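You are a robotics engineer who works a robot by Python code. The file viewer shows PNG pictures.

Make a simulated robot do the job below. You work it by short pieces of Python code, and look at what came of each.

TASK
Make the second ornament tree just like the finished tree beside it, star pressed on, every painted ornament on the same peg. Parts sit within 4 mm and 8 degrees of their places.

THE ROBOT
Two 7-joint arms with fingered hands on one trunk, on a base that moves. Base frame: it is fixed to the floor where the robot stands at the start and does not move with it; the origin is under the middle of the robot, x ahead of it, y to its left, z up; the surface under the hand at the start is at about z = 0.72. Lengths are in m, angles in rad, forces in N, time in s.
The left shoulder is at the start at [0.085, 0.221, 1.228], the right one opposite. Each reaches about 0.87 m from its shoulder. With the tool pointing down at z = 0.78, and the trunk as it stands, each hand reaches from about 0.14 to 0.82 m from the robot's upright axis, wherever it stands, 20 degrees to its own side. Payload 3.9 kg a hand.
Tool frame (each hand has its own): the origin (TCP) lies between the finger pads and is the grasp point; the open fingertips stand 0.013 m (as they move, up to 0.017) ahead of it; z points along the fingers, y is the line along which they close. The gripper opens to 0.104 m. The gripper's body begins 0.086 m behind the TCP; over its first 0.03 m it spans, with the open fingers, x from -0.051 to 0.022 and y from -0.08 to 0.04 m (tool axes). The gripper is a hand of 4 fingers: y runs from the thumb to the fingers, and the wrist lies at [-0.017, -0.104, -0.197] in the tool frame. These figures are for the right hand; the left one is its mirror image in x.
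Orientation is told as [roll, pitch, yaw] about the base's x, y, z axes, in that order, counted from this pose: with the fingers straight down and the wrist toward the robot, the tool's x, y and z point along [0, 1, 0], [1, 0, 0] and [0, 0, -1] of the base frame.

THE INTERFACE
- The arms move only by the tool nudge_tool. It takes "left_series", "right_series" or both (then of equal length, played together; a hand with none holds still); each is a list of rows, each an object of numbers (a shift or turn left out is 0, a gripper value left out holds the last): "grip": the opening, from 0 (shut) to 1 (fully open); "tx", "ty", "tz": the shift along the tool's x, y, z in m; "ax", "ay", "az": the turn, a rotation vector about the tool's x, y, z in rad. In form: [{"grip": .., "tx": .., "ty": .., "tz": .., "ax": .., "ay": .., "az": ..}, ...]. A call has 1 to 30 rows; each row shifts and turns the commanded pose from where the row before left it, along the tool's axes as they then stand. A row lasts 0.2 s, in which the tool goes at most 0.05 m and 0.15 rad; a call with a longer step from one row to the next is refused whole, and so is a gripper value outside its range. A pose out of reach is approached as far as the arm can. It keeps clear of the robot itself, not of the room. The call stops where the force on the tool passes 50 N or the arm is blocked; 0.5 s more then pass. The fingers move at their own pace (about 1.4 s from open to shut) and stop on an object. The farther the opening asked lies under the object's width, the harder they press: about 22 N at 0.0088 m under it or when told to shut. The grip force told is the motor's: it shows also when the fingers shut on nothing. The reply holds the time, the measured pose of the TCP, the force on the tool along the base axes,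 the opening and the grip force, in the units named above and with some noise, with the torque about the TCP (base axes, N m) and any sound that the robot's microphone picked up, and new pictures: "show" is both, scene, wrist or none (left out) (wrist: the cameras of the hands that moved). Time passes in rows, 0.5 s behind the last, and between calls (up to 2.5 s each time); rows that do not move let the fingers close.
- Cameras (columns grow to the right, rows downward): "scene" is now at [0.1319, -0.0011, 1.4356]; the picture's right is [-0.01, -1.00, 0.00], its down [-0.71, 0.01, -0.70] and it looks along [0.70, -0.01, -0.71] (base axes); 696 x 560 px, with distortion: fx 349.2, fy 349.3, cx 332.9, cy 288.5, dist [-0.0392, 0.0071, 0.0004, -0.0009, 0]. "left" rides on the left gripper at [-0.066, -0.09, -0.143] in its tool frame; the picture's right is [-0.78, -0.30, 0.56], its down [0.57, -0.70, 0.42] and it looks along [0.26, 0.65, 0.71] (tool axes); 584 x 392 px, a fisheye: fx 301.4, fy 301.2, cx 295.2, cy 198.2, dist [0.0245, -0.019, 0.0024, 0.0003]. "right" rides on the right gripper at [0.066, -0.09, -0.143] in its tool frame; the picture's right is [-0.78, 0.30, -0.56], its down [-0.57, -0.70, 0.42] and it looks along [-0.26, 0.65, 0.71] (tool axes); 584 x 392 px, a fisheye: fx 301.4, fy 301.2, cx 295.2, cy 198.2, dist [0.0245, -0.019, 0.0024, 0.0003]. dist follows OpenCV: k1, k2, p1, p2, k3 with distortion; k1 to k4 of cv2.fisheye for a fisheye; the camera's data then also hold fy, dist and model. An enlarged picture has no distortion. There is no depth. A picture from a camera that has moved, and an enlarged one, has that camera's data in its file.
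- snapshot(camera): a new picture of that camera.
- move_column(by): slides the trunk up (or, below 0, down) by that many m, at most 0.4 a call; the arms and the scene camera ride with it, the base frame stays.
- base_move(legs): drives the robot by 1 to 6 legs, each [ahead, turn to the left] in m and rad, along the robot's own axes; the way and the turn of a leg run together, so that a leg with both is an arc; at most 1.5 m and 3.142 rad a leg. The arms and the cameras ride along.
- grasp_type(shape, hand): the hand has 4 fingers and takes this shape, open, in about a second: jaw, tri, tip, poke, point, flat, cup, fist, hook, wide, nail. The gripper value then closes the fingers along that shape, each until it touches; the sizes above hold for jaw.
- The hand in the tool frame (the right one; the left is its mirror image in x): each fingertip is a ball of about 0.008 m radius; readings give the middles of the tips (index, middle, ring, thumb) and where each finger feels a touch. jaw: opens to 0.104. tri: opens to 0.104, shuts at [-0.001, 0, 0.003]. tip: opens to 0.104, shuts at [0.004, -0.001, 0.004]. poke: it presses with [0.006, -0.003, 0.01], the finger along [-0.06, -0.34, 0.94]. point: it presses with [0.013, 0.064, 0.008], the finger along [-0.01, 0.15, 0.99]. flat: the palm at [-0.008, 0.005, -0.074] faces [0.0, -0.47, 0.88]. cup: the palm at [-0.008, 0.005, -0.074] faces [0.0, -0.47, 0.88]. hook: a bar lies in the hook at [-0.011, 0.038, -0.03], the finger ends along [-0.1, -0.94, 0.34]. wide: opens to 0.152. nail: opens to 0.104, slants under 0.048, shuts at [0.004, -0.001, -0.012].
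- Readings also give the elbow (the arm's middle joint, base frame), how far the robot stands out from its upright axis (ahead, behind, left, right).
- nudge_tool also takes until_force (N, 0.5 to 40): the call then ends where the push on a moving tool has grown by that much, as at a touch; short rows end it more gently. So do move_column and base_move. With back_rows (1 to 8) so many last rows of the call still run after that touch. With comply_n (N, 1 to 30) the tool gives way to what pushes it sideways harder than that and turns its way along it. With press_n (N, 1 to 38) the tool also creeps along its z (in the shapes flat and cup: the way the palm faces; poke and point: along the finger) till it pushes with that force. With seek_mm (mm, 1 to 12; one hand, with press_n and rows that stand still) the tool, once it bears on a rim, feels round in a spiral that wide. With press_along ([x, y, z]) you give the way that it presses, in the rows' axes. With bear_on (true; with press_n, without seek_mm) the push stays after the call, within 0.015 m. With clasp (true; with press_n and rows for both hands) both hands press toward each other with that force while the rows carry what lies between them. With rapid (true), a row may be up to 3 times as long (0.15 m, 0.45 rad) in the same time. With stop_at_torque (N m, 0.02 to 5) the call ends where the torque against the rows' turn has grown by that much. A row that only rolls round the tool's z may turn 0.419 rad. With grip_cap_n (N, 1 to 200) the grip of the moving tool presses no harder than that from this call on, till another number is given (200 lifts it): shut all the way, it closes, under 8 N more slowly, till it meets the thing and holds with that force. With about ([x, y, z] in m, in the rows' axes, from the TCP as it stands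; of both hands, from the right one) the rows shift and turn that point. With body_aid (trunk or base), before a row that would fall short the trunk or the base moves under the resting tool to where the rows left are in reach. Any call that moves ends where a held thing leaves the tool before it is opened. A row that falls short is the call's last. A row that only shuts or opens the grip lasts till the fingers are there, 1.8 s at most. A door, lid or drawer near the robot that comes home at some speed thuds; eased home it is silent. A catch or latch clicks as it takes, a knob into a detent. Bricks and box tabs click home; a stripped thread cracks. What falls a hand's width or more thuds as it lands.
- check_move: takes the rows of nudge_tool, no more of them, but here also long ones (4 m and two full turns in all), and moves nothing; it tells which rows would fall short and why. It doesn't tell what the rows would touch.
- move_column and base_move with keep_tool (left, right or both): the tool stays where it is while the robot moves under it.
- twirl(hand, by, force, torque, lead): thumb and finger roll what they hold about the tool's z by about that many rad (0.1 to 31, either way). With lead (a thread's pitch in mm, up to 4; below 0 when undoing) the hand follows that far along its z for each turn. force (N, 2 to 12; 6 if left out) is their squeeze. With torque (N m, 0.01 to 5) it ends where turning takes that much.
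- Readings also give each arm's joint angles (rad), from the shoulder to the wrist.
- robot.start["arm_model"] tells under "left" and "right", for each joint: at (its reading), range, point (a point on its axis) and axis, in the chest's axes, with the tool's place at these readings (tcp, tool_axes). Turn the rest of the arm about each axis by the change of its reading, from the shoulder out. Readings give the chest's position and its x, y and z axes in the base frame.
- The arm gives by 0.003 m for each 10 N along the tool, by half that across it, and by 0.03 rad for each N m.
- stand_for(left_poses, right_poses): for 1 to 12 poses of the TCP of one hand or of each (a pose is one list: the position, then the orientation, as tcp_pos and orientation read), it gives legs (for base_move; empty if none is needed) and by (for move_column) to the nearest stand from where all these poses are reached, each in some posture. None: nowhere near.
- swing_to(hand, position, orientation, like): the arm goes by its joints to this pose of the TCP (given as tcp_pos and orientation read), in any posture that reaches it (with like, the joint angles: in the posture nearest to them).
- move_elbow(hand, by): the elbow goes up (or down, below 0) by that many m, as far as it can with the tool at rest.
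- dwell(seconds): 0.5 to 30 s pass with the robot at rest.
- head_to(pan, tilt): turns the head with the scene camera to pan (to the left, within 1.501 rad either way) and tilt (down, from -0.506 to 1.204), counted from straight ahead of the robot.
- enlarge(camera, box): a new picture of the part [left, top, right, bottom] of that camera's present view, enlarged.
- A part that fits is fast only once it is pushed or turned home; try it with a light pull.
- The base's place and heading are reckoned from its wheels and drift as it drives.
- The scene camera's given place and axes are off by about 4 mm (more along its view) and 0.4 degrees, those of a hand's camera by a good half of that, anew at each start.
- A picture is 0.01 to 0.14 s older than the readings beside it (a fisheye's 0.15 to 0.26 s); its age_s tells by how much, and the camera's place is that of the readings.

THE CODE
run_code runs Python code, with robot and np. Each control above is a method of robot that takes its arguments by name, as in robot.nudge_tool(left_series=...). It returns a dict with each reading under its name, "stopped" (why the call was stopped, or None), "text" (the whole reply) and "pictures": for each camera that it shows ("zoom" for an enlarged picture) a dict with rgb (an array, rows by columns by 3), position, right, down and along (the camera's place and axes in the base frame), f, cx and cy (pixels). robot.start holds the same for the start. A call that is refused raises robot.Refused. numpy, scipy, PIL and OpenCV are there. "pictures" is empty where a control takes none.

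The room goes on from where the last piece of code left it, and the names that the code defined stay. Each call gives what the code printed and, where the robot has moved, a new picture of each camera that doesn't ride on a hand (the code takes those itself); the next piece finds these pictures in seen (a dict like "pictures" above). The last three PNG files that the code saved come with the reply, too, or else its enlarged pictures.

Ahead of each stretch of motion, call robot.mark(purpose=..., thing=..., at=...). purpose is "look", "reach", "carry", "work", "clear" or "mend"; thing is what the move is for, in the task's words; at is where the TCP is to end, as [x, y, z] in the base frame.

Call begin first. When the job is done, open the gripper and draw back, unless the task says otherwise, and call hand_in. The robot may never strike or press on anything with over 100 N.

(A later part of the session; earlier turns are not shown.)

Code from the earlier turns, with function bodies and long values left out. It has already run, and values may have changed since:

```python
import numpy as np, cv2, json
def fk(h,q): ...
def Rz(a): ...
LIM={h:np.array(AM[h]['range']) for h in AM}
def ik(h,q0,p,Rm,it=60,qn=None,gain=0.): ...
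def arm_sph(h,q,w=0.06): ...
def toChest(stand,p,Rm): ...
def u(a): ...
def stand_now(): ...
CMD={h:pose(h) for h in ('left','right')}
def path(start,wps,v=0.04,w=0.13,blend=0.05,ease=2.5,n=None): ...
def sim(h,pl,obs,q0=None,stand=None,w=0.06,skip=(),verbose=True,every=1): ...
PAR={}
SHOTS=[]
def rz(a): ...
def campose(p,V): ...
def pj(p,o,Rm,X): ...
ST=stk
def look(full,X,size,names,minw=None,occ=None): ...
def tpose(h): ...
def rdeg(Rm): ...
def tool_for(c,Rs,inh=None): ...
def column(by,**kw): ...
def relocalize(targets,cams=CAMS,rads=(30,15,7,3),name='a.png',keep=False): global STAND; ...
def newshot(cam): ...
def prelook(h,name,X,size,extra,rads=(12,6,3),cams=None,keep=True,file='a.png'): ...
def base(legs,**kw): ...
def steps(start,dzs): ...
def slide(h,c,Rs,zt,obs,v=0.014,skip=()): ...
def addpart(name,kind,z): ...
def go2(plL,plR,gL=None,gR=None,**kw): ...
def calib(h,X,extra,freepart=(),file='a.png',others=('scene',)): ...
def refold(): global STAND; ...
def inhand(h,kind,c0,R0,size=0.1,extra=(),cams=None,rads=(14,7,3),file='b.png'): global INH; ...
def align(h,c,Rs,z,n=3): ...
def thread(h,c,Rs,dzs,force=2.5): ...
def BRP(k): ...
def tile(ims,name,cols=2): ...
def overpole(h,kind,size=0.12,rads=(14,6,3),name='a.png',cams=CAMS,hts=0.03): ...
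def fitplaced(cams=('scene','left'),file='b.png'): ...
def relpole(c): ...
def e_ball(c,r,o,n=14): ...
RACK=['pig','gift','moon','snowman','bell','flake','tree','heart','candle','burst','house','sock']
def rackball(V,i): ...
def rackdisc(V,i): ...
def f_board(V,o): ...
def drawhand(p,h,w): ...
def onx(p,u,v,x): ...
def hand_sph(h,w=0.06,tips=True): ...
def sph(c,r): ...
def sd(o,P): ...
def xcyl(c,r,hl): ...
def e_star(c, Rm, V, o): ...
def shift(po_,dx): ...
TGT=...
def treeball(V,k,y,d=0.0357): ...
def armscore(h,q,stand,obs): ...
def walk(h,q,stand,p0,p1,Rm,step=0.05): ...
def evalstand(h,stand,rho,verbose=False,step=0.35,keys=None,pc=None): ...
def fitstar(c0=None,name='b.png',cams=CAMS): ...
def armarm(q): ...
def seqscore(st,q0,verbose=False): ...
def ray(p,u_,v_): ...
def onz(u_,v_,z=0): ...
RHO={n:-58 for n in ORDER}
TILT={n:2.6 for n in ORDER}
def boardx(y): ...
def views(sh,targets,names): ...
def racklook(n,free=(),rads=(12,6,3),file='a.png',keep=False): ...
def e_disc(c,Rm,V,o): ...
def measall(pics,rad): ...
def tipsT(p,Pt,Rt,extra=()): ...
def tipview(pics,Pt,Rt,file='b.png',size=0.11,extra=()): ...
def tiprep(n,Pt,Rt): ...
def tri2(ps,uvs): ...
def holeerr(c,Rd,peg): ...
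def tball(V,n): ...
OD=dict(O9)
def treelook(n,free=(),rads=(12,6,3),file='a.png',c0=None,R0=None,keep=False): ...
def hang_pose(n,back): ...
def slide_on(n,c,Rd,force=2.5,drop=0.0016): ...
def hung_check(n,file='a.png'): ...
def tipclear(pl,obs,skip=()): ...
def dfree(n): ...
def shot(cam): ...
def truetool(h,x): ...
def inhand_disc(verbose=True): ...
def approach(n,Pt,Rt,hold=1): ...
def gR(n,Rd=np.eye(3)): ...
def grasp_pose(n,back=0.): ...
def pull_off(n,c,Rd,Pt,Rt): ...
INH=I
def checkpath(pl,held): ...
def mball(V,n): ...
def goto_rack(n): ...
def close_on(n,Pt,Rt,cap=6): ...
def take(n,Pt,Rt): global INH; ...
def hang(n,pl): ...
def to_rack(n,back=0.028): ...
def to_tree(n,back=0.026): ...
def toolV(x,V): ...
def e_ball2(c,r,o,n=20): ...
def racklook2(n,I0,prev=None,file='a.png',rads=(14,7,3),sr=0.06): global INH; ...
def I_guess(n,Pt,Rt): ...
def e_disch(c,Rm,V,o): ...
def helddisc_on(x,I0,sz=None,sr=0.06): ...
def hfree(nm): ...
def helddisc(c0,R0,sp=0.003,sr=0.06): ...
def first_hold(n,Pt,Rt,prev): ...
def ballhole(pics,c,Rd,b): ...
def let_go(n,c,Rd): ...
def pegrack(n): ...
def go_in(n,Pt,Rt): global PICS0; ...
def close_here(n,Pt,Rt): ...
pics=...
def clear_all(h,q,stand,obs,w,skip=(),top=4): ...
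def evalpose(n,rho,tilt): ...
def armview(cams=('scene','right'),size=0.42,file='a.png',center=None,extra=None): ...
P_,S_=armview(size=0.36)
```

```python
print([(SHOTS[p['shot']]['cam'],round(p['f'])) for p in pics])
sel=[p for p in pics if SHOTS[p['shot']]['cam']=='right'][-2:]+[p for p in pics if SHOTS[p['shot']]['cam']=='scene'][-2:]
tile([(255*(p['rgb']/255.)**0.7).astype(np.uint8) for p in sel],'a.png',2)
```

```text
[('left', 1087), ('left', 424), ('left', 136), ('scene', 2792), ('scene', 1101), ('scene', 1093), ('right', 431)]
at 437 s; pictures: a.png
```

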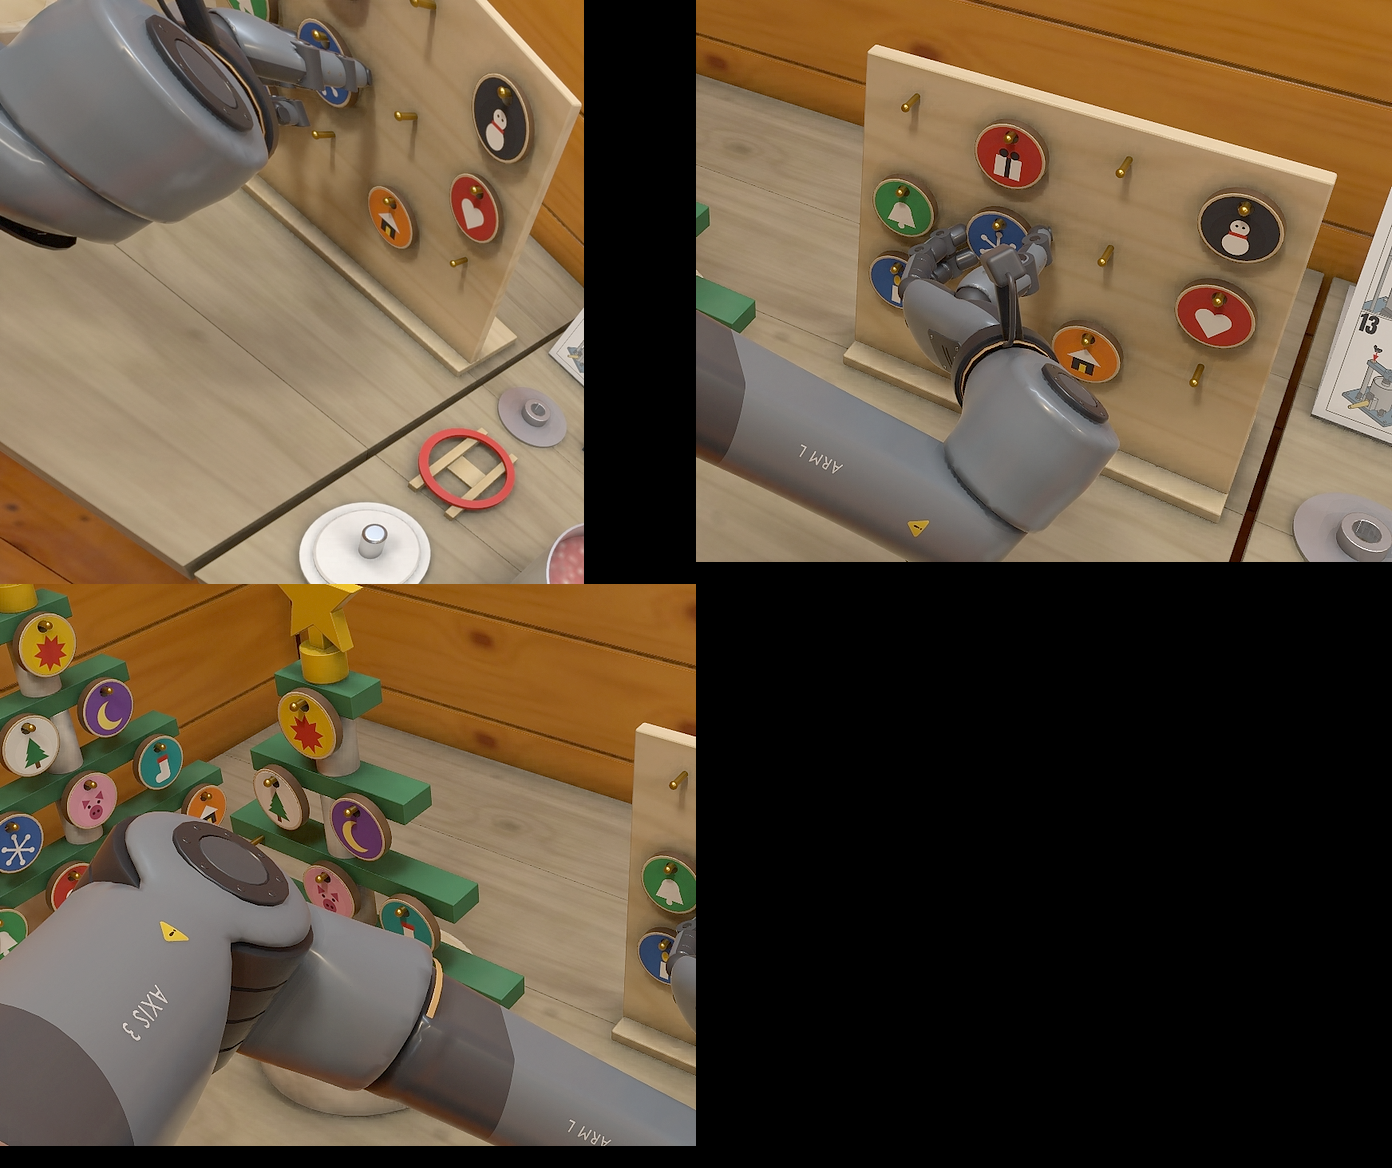

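```python
qf=np.array([1.016, 0.97, -1.653, 1.501, 0.016, -1.377, -2.098]); st=stand_now()
def W(q,st=None):
    st=stand_now() if st is None else st
    p,Rm,P,A=fk('left',q); Rs=Rz(st[2]); T=np.array([st[0],st[1],st[3]]); P=np.array(P)@Rs.T+T; A=np.array(A)@Rs.T
    Wp=P[4]+0.2318*A[4]*np.sign((P[5]-P[4])@A[4]); return Wp,P,A,Rs@p+T,Rs@Rm
Wp,P,A,pt,Rt_=W(qf); d6=(P[5]-Wp)/np.linalg.norm(P[5]-Wp); print(Wp,P[5],P[6],A[4],A[5],A[6],d6,np.linalg.norm(P[5]-Wp),pt)
S=arm_sph('left',qf,0.045); PP=S[:,:3]@Rz(st[2]).T+np.array([st[0],st[1],st[3]]); ims=[]
for p in sel[:2]:
    o,Rc=campose(p,PAR); im=(255*(p['rgb']/255.)**0.7).astype(np.uint8).copy()
    for i in (16,17,18,20,21,22,23):
        for u in pj(p,o,Rc,e_ball(PP[i],S[i,3],o,60)[0]): cv2.circle(im,(int(u[0]*4),int(u[1]*4)),3,(0,255,255) if i<20 else (0,255,0),-1,cv2.LINE_AA,2)
    for t in np.arange(-0.05,0.121,0.01):
        u=pj(p,o,Rc,(Wp+t*A[5]*np.sign(A[5]@d6))[None])[0]; cv2.circle(im,(int(u[0]*4),int(u[1]*4)),8 if abs(t)>1e-6 else 16,(255,0,0),-1,cv2.LINE_AA,2)
    ims.append(im)
tile(ims,'a.png',2)
```

```text
[-0.1137 -0.3803  0.8912] [-0.0811 -0.4031  0.9382] [-0.0374 -0.374   0.9218] [-0.4405  0.6473  0.622 ] [-0.5306  0.3712 -0.762 ] [-0.7954 -0.5286  0.2964] [ 0.5301 -0.37    0.763 ] 0.06159155170262185 [ 0.1152 -0.3035  0.9006]
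at 437 s; pictures: a.png
```

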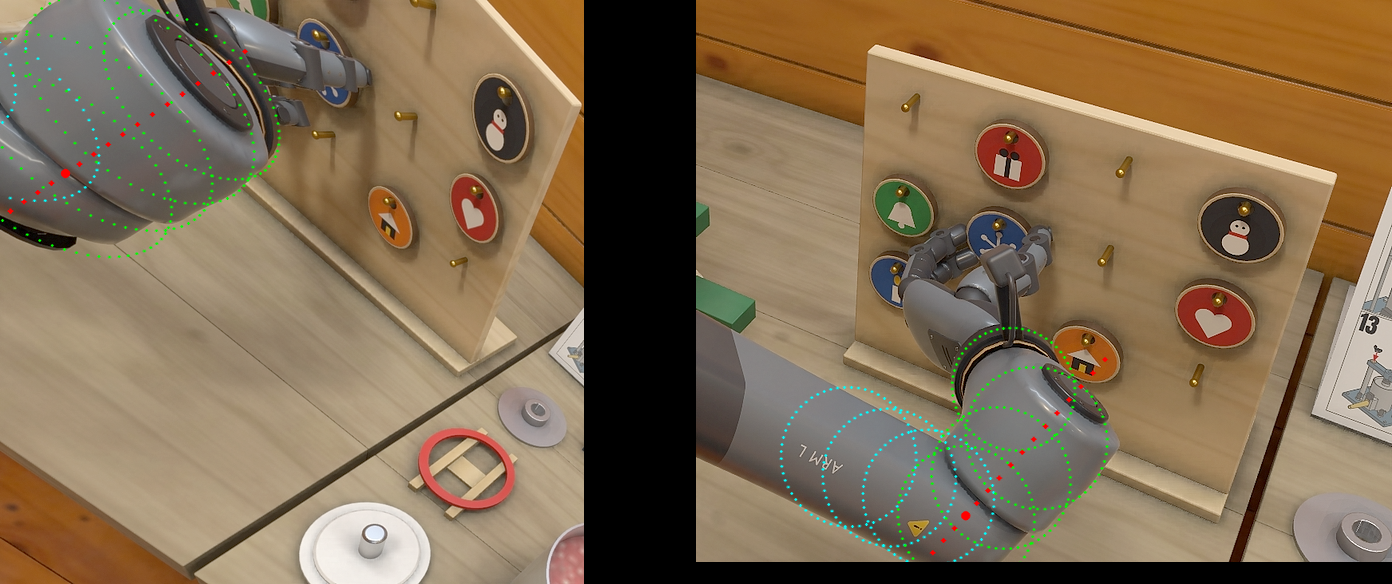

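```python
RING=np.array([(0.037,0.033,-0.079,0.012),(0.035,0.029,-0.057,0.011),(0.034,0.025,-0.036,0.0105),(0.031,-0.002,-0.036,0.0095),(0.03,-0.0069,-0.0561,0.008)])
def ringview(p,Pt,Rt):
    o,Rc=campose(p,PAR); im=(255*(p['rgb']/255.)**0.6).astype(np.uint8).copy()
    for s in RING:
        for u in pj(p,o,Rc,e_ball(Pt+Rt@s[:3],s[3],o,30)[0]): cv2.circle(im,(int(u[0]*4),int(u[1]*4)),3,(0,255,0),-1,cv2.LINE_AA,2)
    return im
P1,R1=tpose('left'); x=shot('scene'); pA=look(x,P1+R1@[0.03,0.01,-0.045],0.13,[],occ={})
x=shot('left'); pB=look(x,P1+R1@[0.03,0.01,-0.045],0.13,[],occ={})
im3=ringview(sel[0],pt,Rt_); im3=cv2.resize(im3[20:200,210:390],None,fx=3,fy=3,interpolation=cv2.INTER_CUBIC)
tile([ringview(pA,P1,R1),im3],'a.png',2)
```

```text
at 437 s; pictures: a.png
```

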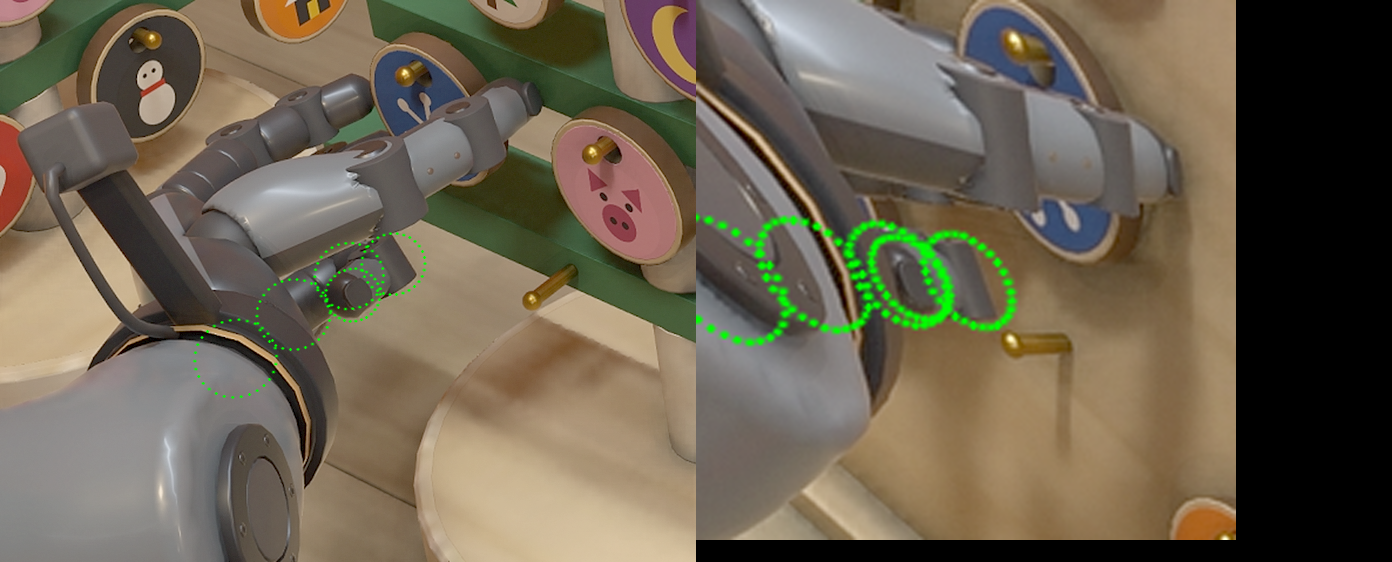

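```python
_hs0=hand_sph
def hand_sph(h,w=0.06,tips=True):
    S=_hs0(h,w)
    if h=='left': S[11]=RING[0]; S[12]=RING[2]; S[13]=RING[3]; S=np.vstack([S,RING[1],RING[4]])
    return S
for n_,L in (('house',((-75,0.6),(-80,2),(-84,2),(-88,2),(-88,3),(-92,3))),('snowman',((-86,2),(-92,2),(-96,2),(-100,2),(-104,2),(-100,0.6))),('heart',((-86,2),(-92,2),(-96,2),(-100,2),(-104,2),(-100,0.6))),('bell',((-66,0.6),(-72,0.6),(-78,0.6)))):
    for rho,tilt in L: evalpose(n_,rho,tilt)
```

```text
house -75 0.6 rack [(38, 'table', 20), (39, 'd7', 39), (51, 'rackfoot', 35)] m0.54 e0.000 | tree [(12, 'base', 35), (40, 'o_sock', 30), (44, 'table', 34)] m0.64 e0.000 [ 0.74  1.3  -1.86  1.57 -0.37 -1.37 -1.81]
house -80 2 rack [(34, 'table', 20), (42, 'd7', 39), (54, 'rackfoot', 35)] m0.52 e0.000 | tree [(11, 'base', 35), (35, 'o_sock', 30), (48, 'table', 34)] m0.61 e0.000 [ 0.75  1.28 -1.88  1.56 -0.37 -1.4  -1.88]
house -84 2 rack [(27, 'table', 20), (44, 'd7', 39), (55, 'rackfoot', 35)] m0.50 e0.000 | tree [(10, 'base', 35), (32, 'o_sock', 30), (50, 'table', 34)] m0.57 e0.000 [ 0.75  1.26 -1.89  1.53 -0.38 -1.44 -1.92]
house -88 2 rack [(20, 'table', 20), (47, 'd7', 39), (54, 'plate', 21)] m0.49 e0.000 | tree [(10, 'base', 35), (29, 'o_sock', 30), (49, 'table', 20)] m0.53 e0.000 [ 0.75  1.24 -1.9   1.5  -0.38 -1.48 -1.96]
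house -88 3 rack [(23, 'table', 20), (47, 'd7', 39), (56, 'plate', 21)] m0.49 e0.000 | tree [(11, 'base', 35), (29, 'o_sock', 30), (51, 'table', 20)] m0.54 e0.000 [ 0.75  1.25 -1.91  1.52 -0.38 -1.47 -1.98]
house -92 3 rack [(17, 'table', 20), (49, 'd7', 39), (53, 'plate', 21)] m0.47 e0.000 | tree [(11, 'base', 35), (26, 'o_sock', 30), (46, 'table', 20)] m0.50 e0.000 [ 0.75  1.23 -1.92  1.49 -0.39 -1.5  -2.01]
snowman -86 2 rack [(26, 'k7', 36), (33, 'd7', 35), (60, 'pot', 20)] m0.26 e0.000 | tree [(3, 'base', 40), (17, 's0', 30), (22, 's1', 30)] m0.67 e0.000 [ 0.7   1.32 -1.89  1.38 -0.45 -1.3  -1.82]
snowman -92 2 rack [(26, 'k7', 36), (33, 'd7', 36), (55, 'pot', 21)] m0.25 e0.000 | tree [(6, 'base', 40), (17, 's0', 30), (20, 's1', 30)] m0.67 e0.000 [ 0.63  1.29 -1.81  1.32 -0.49 -1.34 -1.91]
snowman -96 2 rack [(26, 'k7', 36), (33, 'd7', 36), (52, 'pot', 21)] m0.25 e0.000 | tree [(8, 'base', 40), (18, 's0', 30), (18, 's1', 30)] m0.65 e0.000 [ 0.58  1.27 -1.75  1.28 -0.53 -1.36 -1.97]
snowman -100 2 rack [(26, 'k7', 36), (33, 'd7', 36), (52, 'pot', 21)] m0.20 e0.000 | tree [(10, 'base', 36), (17, 's1', 30), (19, 's0', 33)] m0.62 e0.000 [ 0.55  1.25 -1.71  1.24 -0.57 -1.38 -2.02]
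snowman -104 2 rack [(27, 'k7', 36), (34, 'd7', 36), (51, 'pot', 22)] m0.13 e0.000 | tree [(10, 'base', 36), (17, 's1', 30), (19, 'o_pig', 30)] m0.60 e0.000 [ 0.51  1.22 -1.67  1.2  -0.6  -1.4  -2.07]
snowman -100 0.6 rack [(25, 'k7', 36), (32, 'd7', 36), (51, 'pot', 21)] m0.21 e0.000 | tree [(9, 'base', 34), (18, 's0', 33), (18, 's1', 30)] m0.61 e0.000 [ 0.53  1.23 -1.7   1.22 -0.58 -1.39 -2.  ]
heart -86 2 rack [(29, 'pot', 22), (35, 'd10', 33), (40, 'k10', 33)] m0.34 e0.000 | tree [(4, 'base', 35), (21, 's0', 39), (28, 's1', 39)] m0.59 e0.000 [ 0.7   1.33 -1.98  1.17 -0.49 -1.14 -1.64]
heart -92 2 rack [(30, 'pot', 22), (39, 'd10', 33), (43, 'k10', 33)] m0.32 e0.000 | tree [(7, 'base', 35), (21, 's0', 39), (26, 'o_flake', 30)] m0.59 e0.000 [ 0.68  1.29 -1.98  1.12 -0.49 -1.2  -1.71]
heart -96 2 rack [(31, 'pot', 22), (40, 'knob', 20), (41, 'd3', 30)] m0.32 e0.000 | tree [(8, 'base', 35), (21, 's0', 39), (23, 'o_flake', 30)] m0.61 e0.000 [ 0.65  1.27 -1.95  1.08 -0.5  -1.23 -1.75]
heart -100 2 rack [(33, 'pot', 22), (38, 'd3', 30), (38, 'knob', 20)] m0.31 e0.000 | tree [(10, 'base', 36), (21, 'o_flake', 30), (21, 's0', 39)] m0.63 e0.000 [ 0.63  1.24 -1.93  1.04 -0.51 -1.26 -1.8 ]
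heart -104 2 rack [(35, 'd3', 30), (35, 'pot', 22), (37, 'knob', 20)] m0.31 e0.000 | tree [(10, 'base', 36), (18, 'o_flake', 30), (21, 's0', 39)] m0.67 e0.000 [ 0.6   1.22 -1.9   0.99 -0.53 -1.29 -1.84]
heart -100 0.6 rack [(33, 'pot', 22), (36, 'knob', 20), (38, 'd3', 30)] m0.31 e0.000 | tree [(9, 'base', 36), (21, 'o_flake', 30), (21, 's0', 39)] m0.64 e0.000 [ 0.62  1.23 -1.92  1.01 -0.52 -1.27 -1.78]
bell -66 0.6 rack [(20, 'k8', 35), (28, 'd8', 33), (35, 'd1', 39)] m0.74 e0.000 | tree [(21, 'base', 36), (22, 'o_flake', 39), (30, 'mbase', 32)] m0.70 e0.000 [ 0.62  1.39 -1.87  0.95 -0.71 -0.74 -1.15]
bell -72 0.6 rack [(21, 'k8', 35), (29, 'd8', 35), (38, 'd1', 39)] m0.69 e0.000 | tree [(22, 'base', 36), (26, 'o_flake', 39), (30, 'mbase', 32)] m0.67 e0.000 [ 0.62  1.35 -1.9   0.92 -0.66 -0.81 -1.24]
bell -78 0.6 rack [(24, 'k8', 35), (30, 'd8', 35), (41, 'd1', 39)] m0.64 e0.000 | tree [(24, 'base', 36), (30, 'o_flake', 39), (31, 'mbase', 32)] m0.64 e0.000 [ 0.61  1.31 -1.92  0.88 -0.62 -0.88 -1.32]
at 437 s; pictures: none, as the robot has not moved
```

```python
RHO.update(house=-75,snowman=-98,heart=-98,bell=-72); TILT.update(house=0.6,snowman=2,heart=2,bell=0.6)
n='house'; pl=to_rack(n); q=sim('left',pl[3:],OD,w=0.062,verbose=True); print([tipclear([x],OD) for x in pl])
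q=sim('left',pl,OD,w=0.062,verbose=2)
```

```text
rows 17 worst (0.036, 'b0', 30, 7) limit margin 0.26 err 0.0000 self 0.174 q [ 0.92  0.61 -1.71  1.19 -0.09 -1.55 -2.17]
[(-0.0168, 'b1', 0), (-0.0038, 'b1', 0), (0.0203, 'b1', 0), (0.034, 'b1', 0), (0.0326, 'b1', 0), (0.0308, 'b0', 0), (0.0284, 'b0', 0), (0.0264, 'b0', 0), (0.0246, 'b0', 0), (0.0228, 'b0', 0), (0.0235, 'b0', 0), (0.0418, 'b0', 0), (0.0699, 'b0', 0), (0.0887, 'table', 0), (0.0848, 'table', 0), (0.0759, 'k10', 0), (0.0554, 'k10', 0), (0.0385, 'd10', 0), (0.0247, 'd10', 0), (0.0201, 'd10', 0)]
0 [-0.0252  0.0824  0.8903] [ 0.71  1.66 -1.81  1.38 -0.63 -0.76 -1.37] (0.002, 'b1', 39) 0.0
1 [-0.0403  0.0809  0.8903] [ 0.69  1.69 -1.82  1.43 -0.65 -0.79 -1.36] (0.017, 'b1', 39) 0.0
2 [-0.0644  0.0752  0.8898] [ 0.67  1.74 -1.84  1.51 -0.66 -0.85 -1.35] (0.038, 'b0', 33) 0.0
3 [-0.0781  0.0445  0.8857] [ 0.67  1.75 -1.85  1.63 -0.62 -0.95 -1.43] (0.051, 'b0', 33) 0.0
4 [-0.0767  0.0097  0.8807] [ 0.68  1.72 -1.84  1.71 -0.57 -1.05 -1.53] (0.048, 'b0', 33) 0.0
5 [-0.0748 -0.0251  0.8758] [ 0.69  1.68 -1.84  1.77 -0.52 -1.14 -1.62] (0.046, 'b0', 33) 0.0
6 [-0.073  -0.0599  0.8708] [ 0.69  1.63 -1.84  1.82 -0.47 -1.24 -1.69] (0.044, 'b0', 33) 0.0
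7 [-0.0711 -0.0947  0.8658] [ 0.7   1.56 -1.83  1.86 -0.44 -1.34 -1.76] (0.043, 'b0', 33) 0.0
8 [-0.0693 -0.1295  0.8609] [ 0.71  1.49 -1.82  1.88 -0.41 -1.44 -1.83] (0.041, 'b0', 33) 0.0
9 [-0.0674 -0.1643  0.8559] [ 0.72  1.4  -1.81  1.89 -0.38 -1.53 -1.88] (0.039, 'b0', 33) 0.0
10 [-0.0648 -0.1991  0.851 ] [ 0.73  1.31 -1.8   1.89 -0.35 -1.61 -1.94] (0.036, 'b0', 30) 0.0
11 [-0.0584 -0.2333  0.8461] [ 0.74  1.21 -1.79  1.86 -0.32 -1.68 -1.98] (0.044, 'b0', 30) 0.0
12 [-0.047  -0.2663  0.8413] [ 0.76  1.11 -1.77  1.8  -0.28 -1.73 -2.03] (0.066, 'b0', 30) 0.0
13 [-0.0304 -0.2969  0.8369] [ 0.79  1.   -1.76  1.73 -0.25 -1.74 -2.06] (0.063, 'table', 34) 0.0
14 [-0.0087 -0.3243  0.8329] [ 0.82  0.9  -1.74  1.63 -0.21 -1.74 -2.1 ] (0.055, 'table', 20) 0.0
15 [ 0.0151 -0.35    0.8291] [ 0.85  0.81 -1.73  1.52 -0.17 -1.71 -2.12] (0.044, 'table', 20) 0.0
16 [ 0.042  -0.3723  0.8259] [ 0.88  0.71 -1.72  1.39 -0.13 -1.67 -2.14] (0.039, 'table', 20) 0.0
17 [ 0.0658 -0.3795  0.8251] [ 0.9   0.65 -1.71  1.28 -0.11 -1.61 -2.16] (0.038, 'table', 20) 0.0
18 [ 0.0808 -0.3805  0.8251] [ 0.92  0.62 -1.71  1.21 -0.09 -1.57 -2.16] (0.038, 'table', 20) 0.0
19 [ 0.0859 -0.3808  0.8251] [ 0.92  0.61 -1.71  1.19 -0.09 -1.55 -2.17] (0.037, 'd10', 30) 0.0
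rows 20 worst (0.002, 'b1', 39, 0) limit margin 0.26 err 0.0000 self 0.174 q [ 0.92  0.61 -1.71  1.19 -0.09 -1.55 -2.17]
at 437 s; pictures: none, as the robot has not moved
```

```python
Pt,Rt=goto_rack(n)
Wp,P,A,_,_=W(np.array(ST['left_joint angles'])); print('wrist z over table',round(Wp[2]-0.719,3))
```

```text
rows 17 worst (0.036, 'b0', 30, 7) limit margin 0.26 err 0.0000 self 0.174 q [ 0.92  0.61 -1.71  1.19 -0.09 -1.55 -2.17]
  tips [-0.0168, -0.0038, 0.0203, 0.034, 0.0326, 0.0308, 0.0284, 0.0264, 0.0246, 0.0228, 0.0235, 0.0418, 0.0699, 0.0887, 0.0848, 0.0759, 0.0554, 0.0385, 0.0247, 0.0201]
left p [ 0.0848 -0.3816  0.8247] dp mm [-1.1 -0.8 -0.4] dR deg [ 0.16 -0.09 -0.16] F [0. 1. 0.] w 0.06 grip 0.0 q [0.929, 0.613, -1.723, 1.189, -0.082, -1.555, -2.159]
fit med 0.29 n 2225
   [('left', [1.4, -0.1, 1.4, 0.3, -0.3, 0.7]), ('scene', [0.7, -0.3, -0.7, -1.0, -0.5, 0.3]), ('right', [1.4, -0.3, -0.4, 0.9, 1.3, 1.1])]
true - cmd [ 0.6 -0.6 -0.9] [ 0.15 -0.07 -0.12] true - read [ 1.6  0.2 -0.6]
   index behind face -24.4  radial gap 5.8  to board 35.8
   middle behind face -25.5  radial gap 6.5  to board 36.8
   thumb behind face -25.4  radial gap 6.8  to board 37.1
wrist z over table 0.075
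at 442 s; pictures: scene, a.png
```

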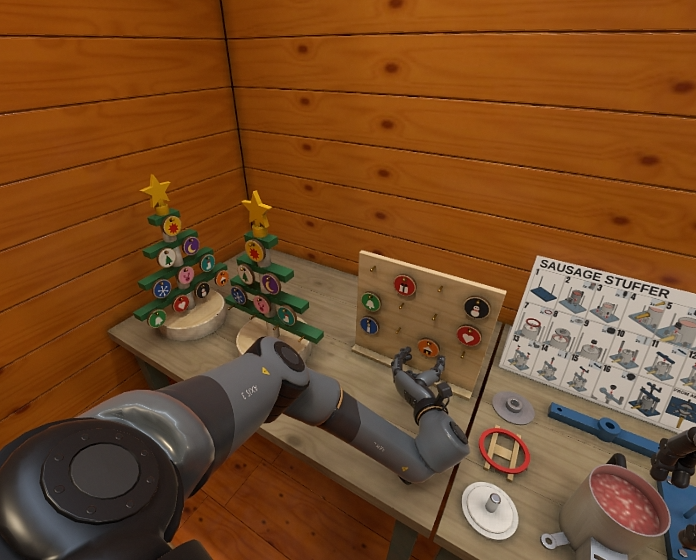

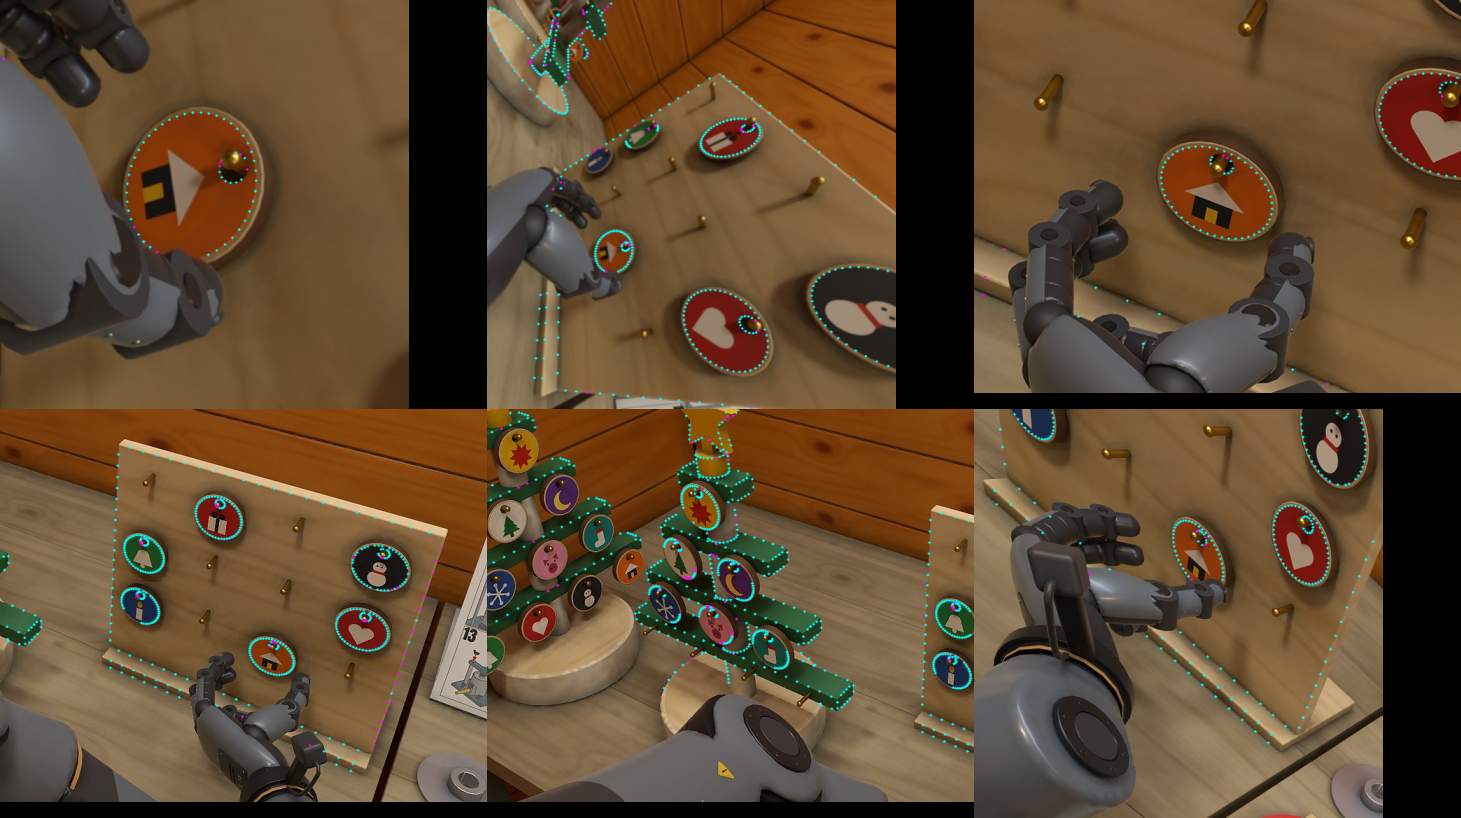

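```python
Pt,Rt=go_in(n,Pt,Rt); gp=grasp_pose(n); print('grasp - true',np.round((gp[0]-Pt)*1000,1), rdeg(gp[1]@Rt.T))
```

```text
left p [ 0.1121 -0.3823  0.8255] dp mm [-1.7 -1.6  0.5] dR deg [ 0.16 -0.09 -0.16] F [ 0.4 -0.2  0.6] w 0.06 grip 0.0 q [0.951, 0.557, -1.721, 1.051, -0.058, -1.47, -2.173]
fit med 0.30 n 2244
   [('left', [0.3, -0.8, 1.8, 0.6, -0.1, 1.8]), ('scene', [0.6, -0.2, -0.8, -1.1, -0.4, 0.3]), ('right', [1.2, -0.0, -0.2, 0.5, 0.9, 1.1])]
true - cmd [ 0.  -0.3 -0.1] [ 0.2  -0.06 -0.06] true - read [ 1.7  1.3 -0.6]
   index behind face 3.0  radial gap 6.4  to board 8.4
   middle behind face 2.0  radial gap 6.6  to board 9.4
   thumb behind face 2.2  radial gap 6.3  to board 9.6
  disc [8.2, -0.1, -18.8] [-0.1, -0.2, -0.1]
grasp - true [-0.   0.2  0.1] [-0.2   0.06  0.06]
at 443 s; pictures: scene, b.png
```

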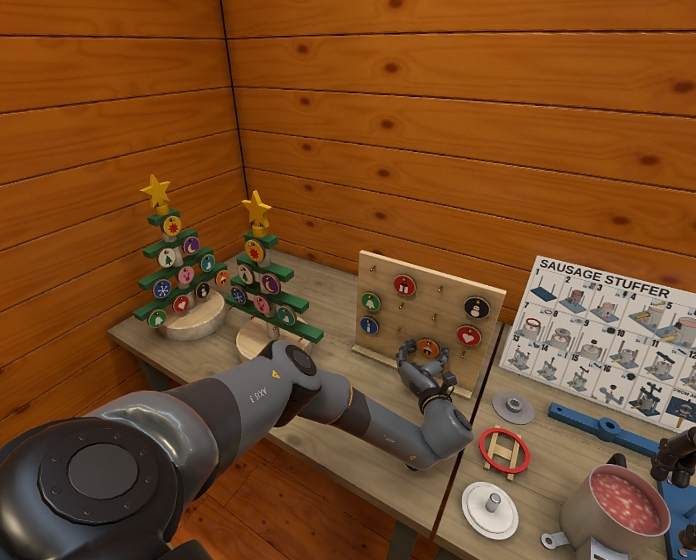

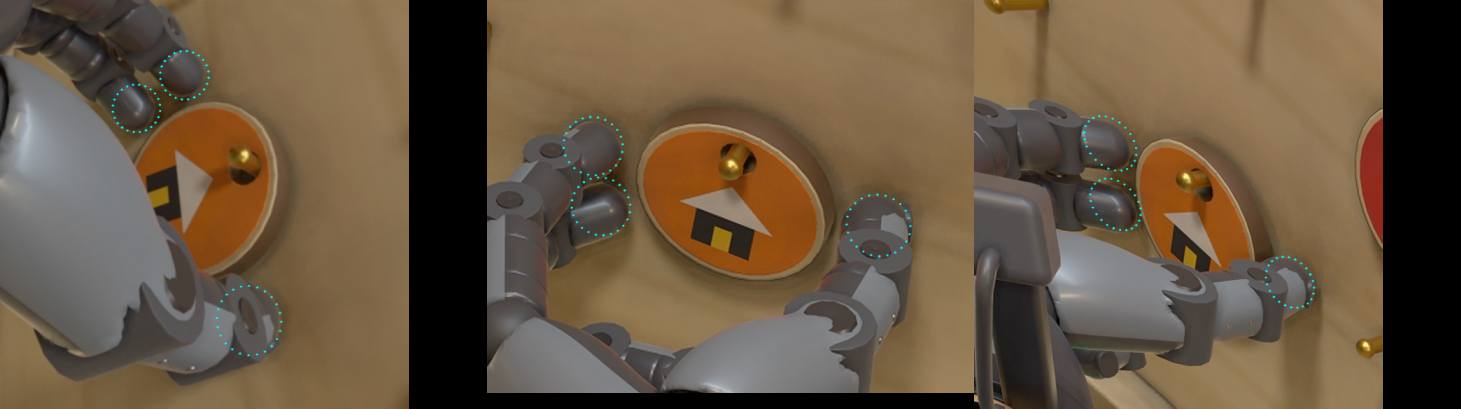

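```python
c,Rd,Pt,Rt,pics=close_here(n,Pt,Rt)
```

```text
left p [ 0.112  -0.3821  0.8255] dp mm [-1.9 -1.1  0.6] dR deg [-0.04 -0.02 -0.1 ] F [-0.5  0.5  0.8] w 0.0462 grip 5.9 q [0.951, 0.557, -1.721, 1.052, -0.058, -1.47, -2.173]
  > left_mean force: [0.06, -0.26, 0.03]
  > left_touch: [[-0.0073, 0.0237, 0.0048], [0.0083, 0.0245, 0.0044], -, [-0.0001, -0.0268, 0.002]]
  > right_mean force: [0.06, 0.06, -0.26]
fit med 0.32 n 2229
disc moved mm [ 0.4 -0.8  0.4] rot [ 1.49  0.16 -0.01] in hand [-0.3 -1.9  1.7] pts [('left', 33), ('scene', 56)]
true - cmd [ 0.4  0.4 -0. ] [-0.01  0.02 -0.02] tips behind face [2.7, 2.1, 1.6]
rph 23.80 hole err [ 4.5 -1.4 -2.2]
at 444 s; pictures: scene, a.png
```

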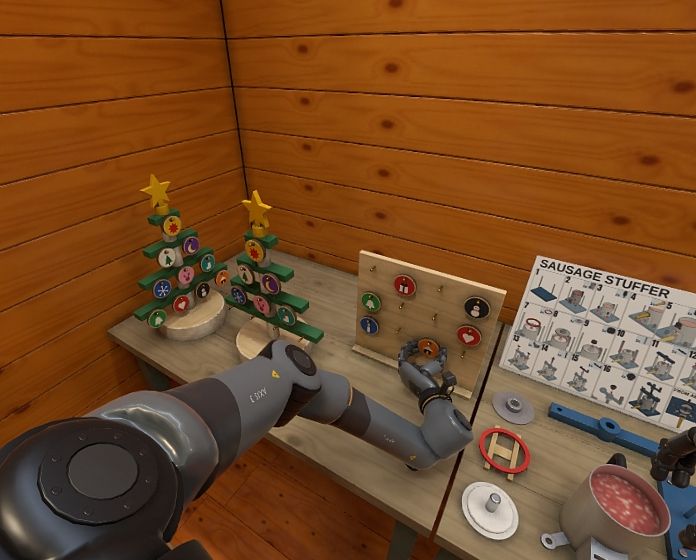

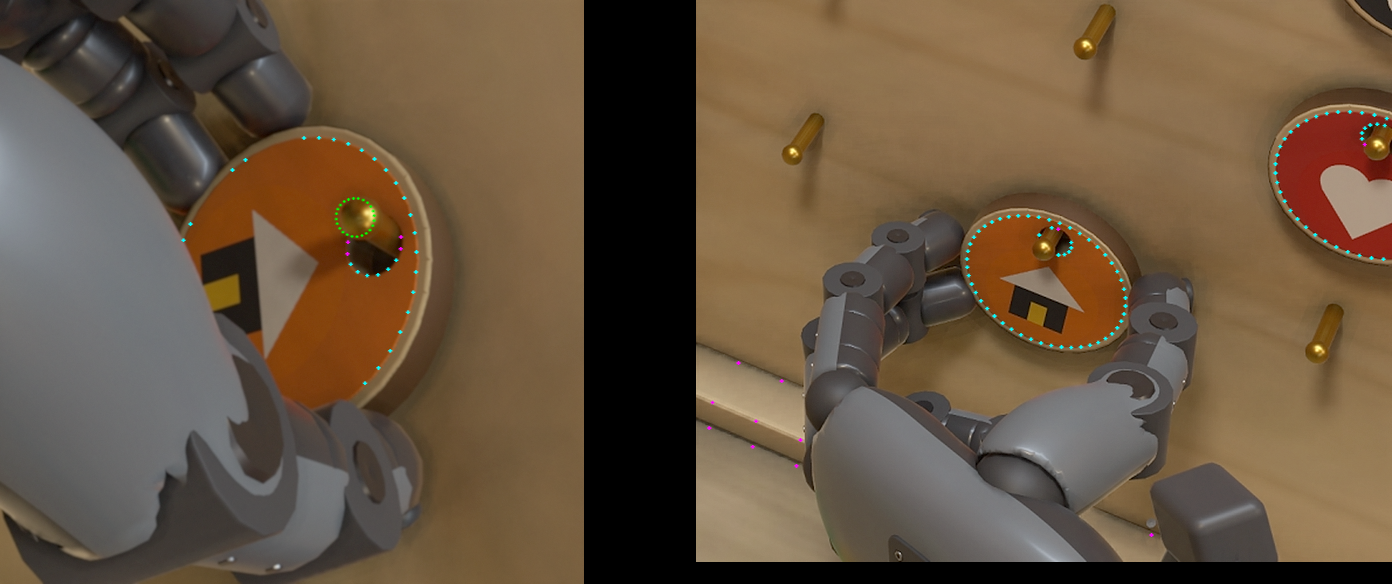

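```python
r=pull_off(n,c,Rd,Pt,Rt); print(r.get('stopped'))
if not r.get('stopped'):
    pl=to_tree(n); print(checkpath(pl,True)); I,tb=inhand_disc(); print(np.round(INH[0]*1000,1), rdeg(I[1]@INH[1].T))
    q=sim('left',pl,OD,w=0.046,verbose=2)
    tp=tool_for(*hang_pose(n,0)); q2,e=ik('left',q,*toChest(stand_now(),*tp)); print(clear_all('left',q2,stand_now(),OD,0.062,skip=('b0',)))
```

```text
left p [ 0.0908 -0.3798  0.8284] dp mm [-0.9 -0.6  1.3] dR deg [-0.04 -0.05 -0.08] F [-0.5  0.4 -0.2] w 0.0448 grip 6.2 q [0.932, 0.616, -1.714, 1.18, -0.082, -1.543, -2.169]
  > left_touch: [[-0.007, 0.0251, 0.0035], [0.0078, 0.024, 0.0042], -, [0.0001, -0.027, 0.0026]]
None
rows 14 worst (0.016, 'base', 32, 13) limit margin 0.26 err 0.0000 self 0.175 q [ 0.7   1.35 -1.86  1.65 -0.41 -1.4  -1.78]
  tips [0.0271, 0.0422, 0.0666, 0.0821, 0.0808, 0.0795, 0.078, 0.0617, 0.0414, 0.0356, 0.0357, 0.022, 0.0095, 0.0052]
  disc [0.0306, 0.0456, 0.0701, 0.0836, 0.0824, 0.0811, 0.0796, 0.0753, 0.0511, 0.0391, 0.0388, 0.0247, 0.0116, 0.0072]
   every row is in reach
True
  in hand mm [-0.4 -0.3  1.6] tips behind face [2.4, 2.2, 1.8]
[-0.3 -1.9  1.7] [ 0.39  1.26 -0.1 ]
0 [ 0.0867 -0.3791  0.8273] [ 0.93  0.62 -1.72  1.2  -0.09 -1.55 -2.17] (0.039, 'table', 20) 0.0
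1 [ 0.0717 -0.3788  0.8279] [ 0.92  0.65 -1.71  1.27 -0.1  -1.6  -2.16] (0.04, 'table', 20) 0.0
2 [ 0.0472 -0.3743  0.8285] [ 0.89  0.7  -1.72  1.38 -0.13 -1.66 -2.15] (0.041, 'table', 20) 0.0
3 [ 0.0183 -0.3547  0.8279] [ 0.86  0.79 -1.73  1.5  -0.16 -1.71 -2.12] (0.042, 'table', 20) 0.0
4 [-0.0067 -0.3301  0.8266] [ 0.82  0.88 -1.75  1.6  -0.2  -1.74 -2.09] (0.049, 'table', 20) 0.0
5 [-0.031  -0.3048  0.8253] [ 0.78  0.96 -1.77  1.69 -0.24 -1.75 -2.06] (0.051, 'table', 34) 0.0
6 [-0.0517 -0.2765  0.8239] [ 0.75  1.05 -1.79  1.75 -0.28 -1.75 -2.01] (0.049, 'table', 34) 0.0
7 [-0.0674 -0.2451  0.8224] [ 0.72  1.13 -1.81  1.79 -0.32 -1.72 -1.97] (0.048, 'table', 34) 0.0
8 [-0.0768 -0.2114  0.8208] [ 0.7   1.21 -1.83  1.81 -0.36 -1.67 -1.91] (0.046, 'table', 34) 0.0
9 [-0.0807 -0.1765  0.8193] [ 0.69  1.28 -1.85  1.79 -0.39 -1.6  -1.86] (0.044, 'table', 34) 0.0
10 [-0.0806 -0.1416  0.8178] [ 0.67  1.34 -1.87  1.76 -0.42 -1.52 -1.8 ] (0.043, 'table', 34) 0.0
11 [-0.0665 -0.1218  0.8173] [ 0.68  1.36 -1.86  1.7  -0.42 -1.45 -1.78] (0.024, 'base', 33) 0.0
12 [-0.0534 -0.1145  0.8173] [ 0.7   1.35 -1.86  1.66 -0.41 -1.41 -1.78] (0.018, 'base', 33) 0.0
13 [-0.049  -0.112   0.8173] [ 0.7   1.35 -1.86  1.65 -0.41 -1.4  -1.78] (0.016, 'base', 32) 0.0
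rows 14 worst (0.016, 'base', 32, 13) limit margin 0.26 err 0.0000 self 0.175 q [ 0.7   1.35 -1.86  1.65 -0.41 -1.4  -1.78]
[(11, 'base', 35), (41, 'o_sock', 30), (42, 'table', 34), (55, 's0', 30)]
at 447 s; pictures: scene, 2109_zoom.png
```

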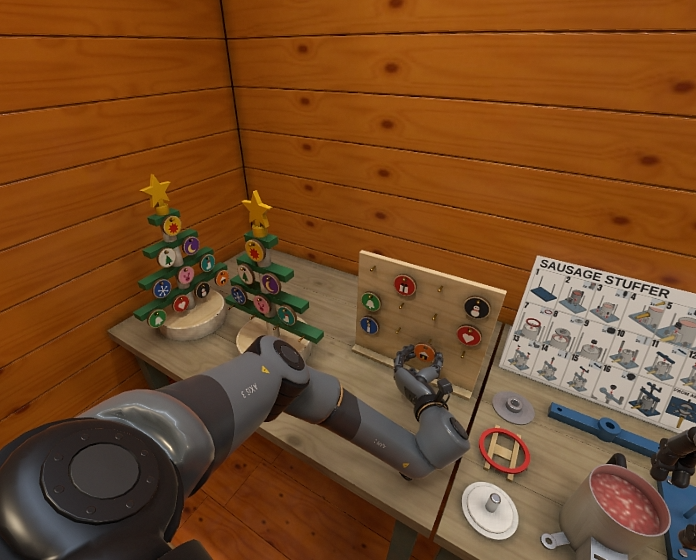

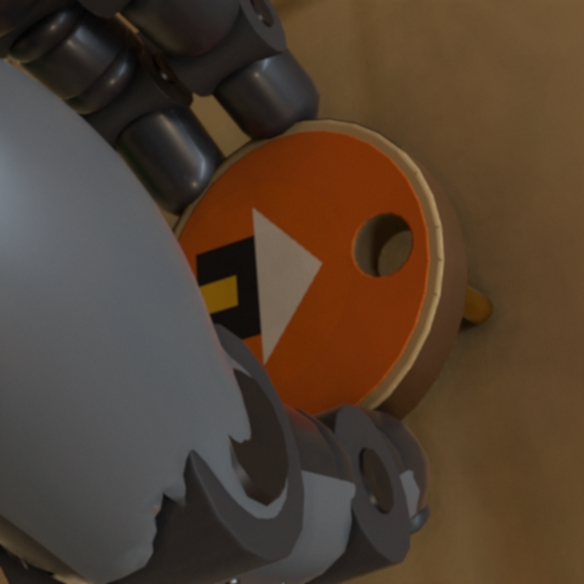

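```python
INH=(np.array([-0.0004,-0.0006,0.00165]),INH[1]); pl=to_tree(n)
assert checkpath(pl,True)
r,c,Rd=hang(n,pl); print(r.get('stopped'))
```

```text
rows 14 worst (0.016, 'base', 32, 13) limit margin 0.26 err 0.0000 self 0.175 q [ 0.7   1.34 -1.86  1.65 -0.41 -1.4  -1.78]
  tips [0.0271, 0.0421, 0.0665, 0.0821, 0.0808, 0.0795, 0.0781, 0.0623, 0.0418, 0.0356, 0.0356, 0.0219, 0.0094, 0.0052]
  disc [0.0306, 0.0456, 0.07, 0.0835, 0.0822, 0.0809, 0.0796, 0.0747, 0.0508, 0.0391, 0.0388, 0.0247, 0.0116, 0.0072]
   every row is in reach
left p [-0.0513 -0.1149  0.8162] dp mm [-2.4 -1.7 -1.4] dR deg [-0.32  0.01  0.05] F [-0.4 -0.   0.4] w 0.0448 grip 5.7 q [0.679, 1.342, -1.829, 1.651, -0.412, -1.4, -1.787]
  > left_touch: [[-0.0071, 0.0251, 0.0041], [0.0072, 0.0235, 0.0045], -, [0.0, -0.0258, 0.0037]]
fit med 0.39 n 2826
hole - ball mm [-16.7  -1.4  -2.8] depth to go 27.4 rot [ 0.49  1.03 -0.88] sig [0.2, 0.2, 0.2, 7.6, 4.7, 6.5]
  nudges [[-0.2, 0.2, 1.1, 0.9, -1.5, 1.2], [0.7, 0.2, -0.7, -0.6, -0.7, 0.1]] tips behind face [2.1, 2.3, 0.6]
left p [-0.0452 -0.1122  0.8191] dp mm [-2.1 -0.1 -1.1] dR deg [-0.11 -0.01  0.11] F [-0.4 -0.2 -0.5] w 0.0448 grip 5.8 q [0.681, 1.328, -1.819, 1.628, -0.4, -1.405, -1.778]
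  > left_touch: [[-0.0068, 0.0247, 0.0032], [0.0082, 0.0245, 0.0044], -, [-0.0001, -0.0258, 0.003]]
fit med 0.37 n 2841
hole - ball mm [-11.1   0.5   0.3] depth to go 21.4 rot [ 0.14 -0.15 -0.01] sig [0.2, 0.2, 0.2, 7.4, 4.4, 6.1]
  nudges [[0.9, -0.0, 0.5, 1.2, -1.7, 2.8], [0.8, 0.3, -0.7, -0.5, -0.7, 0.2]] tips behind face [1.9, 2.2, 0.3]
left p [-0.0234 -0.1135  0.817 ] dp mm [-1.7 -0.7 -1.4] dR deg [-0.43 -0.27  0.08] F [-0.1 -0.2  1. ] w 0.0448 grip 6.2 q [0.73, 1.3, -1.84, 1.581, -0.365, -1.365, -1.78]
  > left_touch: [[-0.0066, 0.0254, 0.0033], [0.0087, 0.0238, 0.003], -, [0.0002, -0.0259, 0.0024]]
fit med 0.35 n 2863
hole - ball mm [ 9.5 -0.1  0.5] depth to go 0.8 rot [-0.65 -0.09 -0.12] sig [0.2, 0.2, 0.2, 7.7, 4.5, 5.7]
  nudges [[1.8, -0.3, -0.3, 2.0, -0.3, 0.1], [0.7, 0.1, -0.9, -0.6, -0.6, 0.2]] tips behind face [2.5, 2.8, 1.1]
None
at 453 s; pictures: scene, b.png, a.png
```

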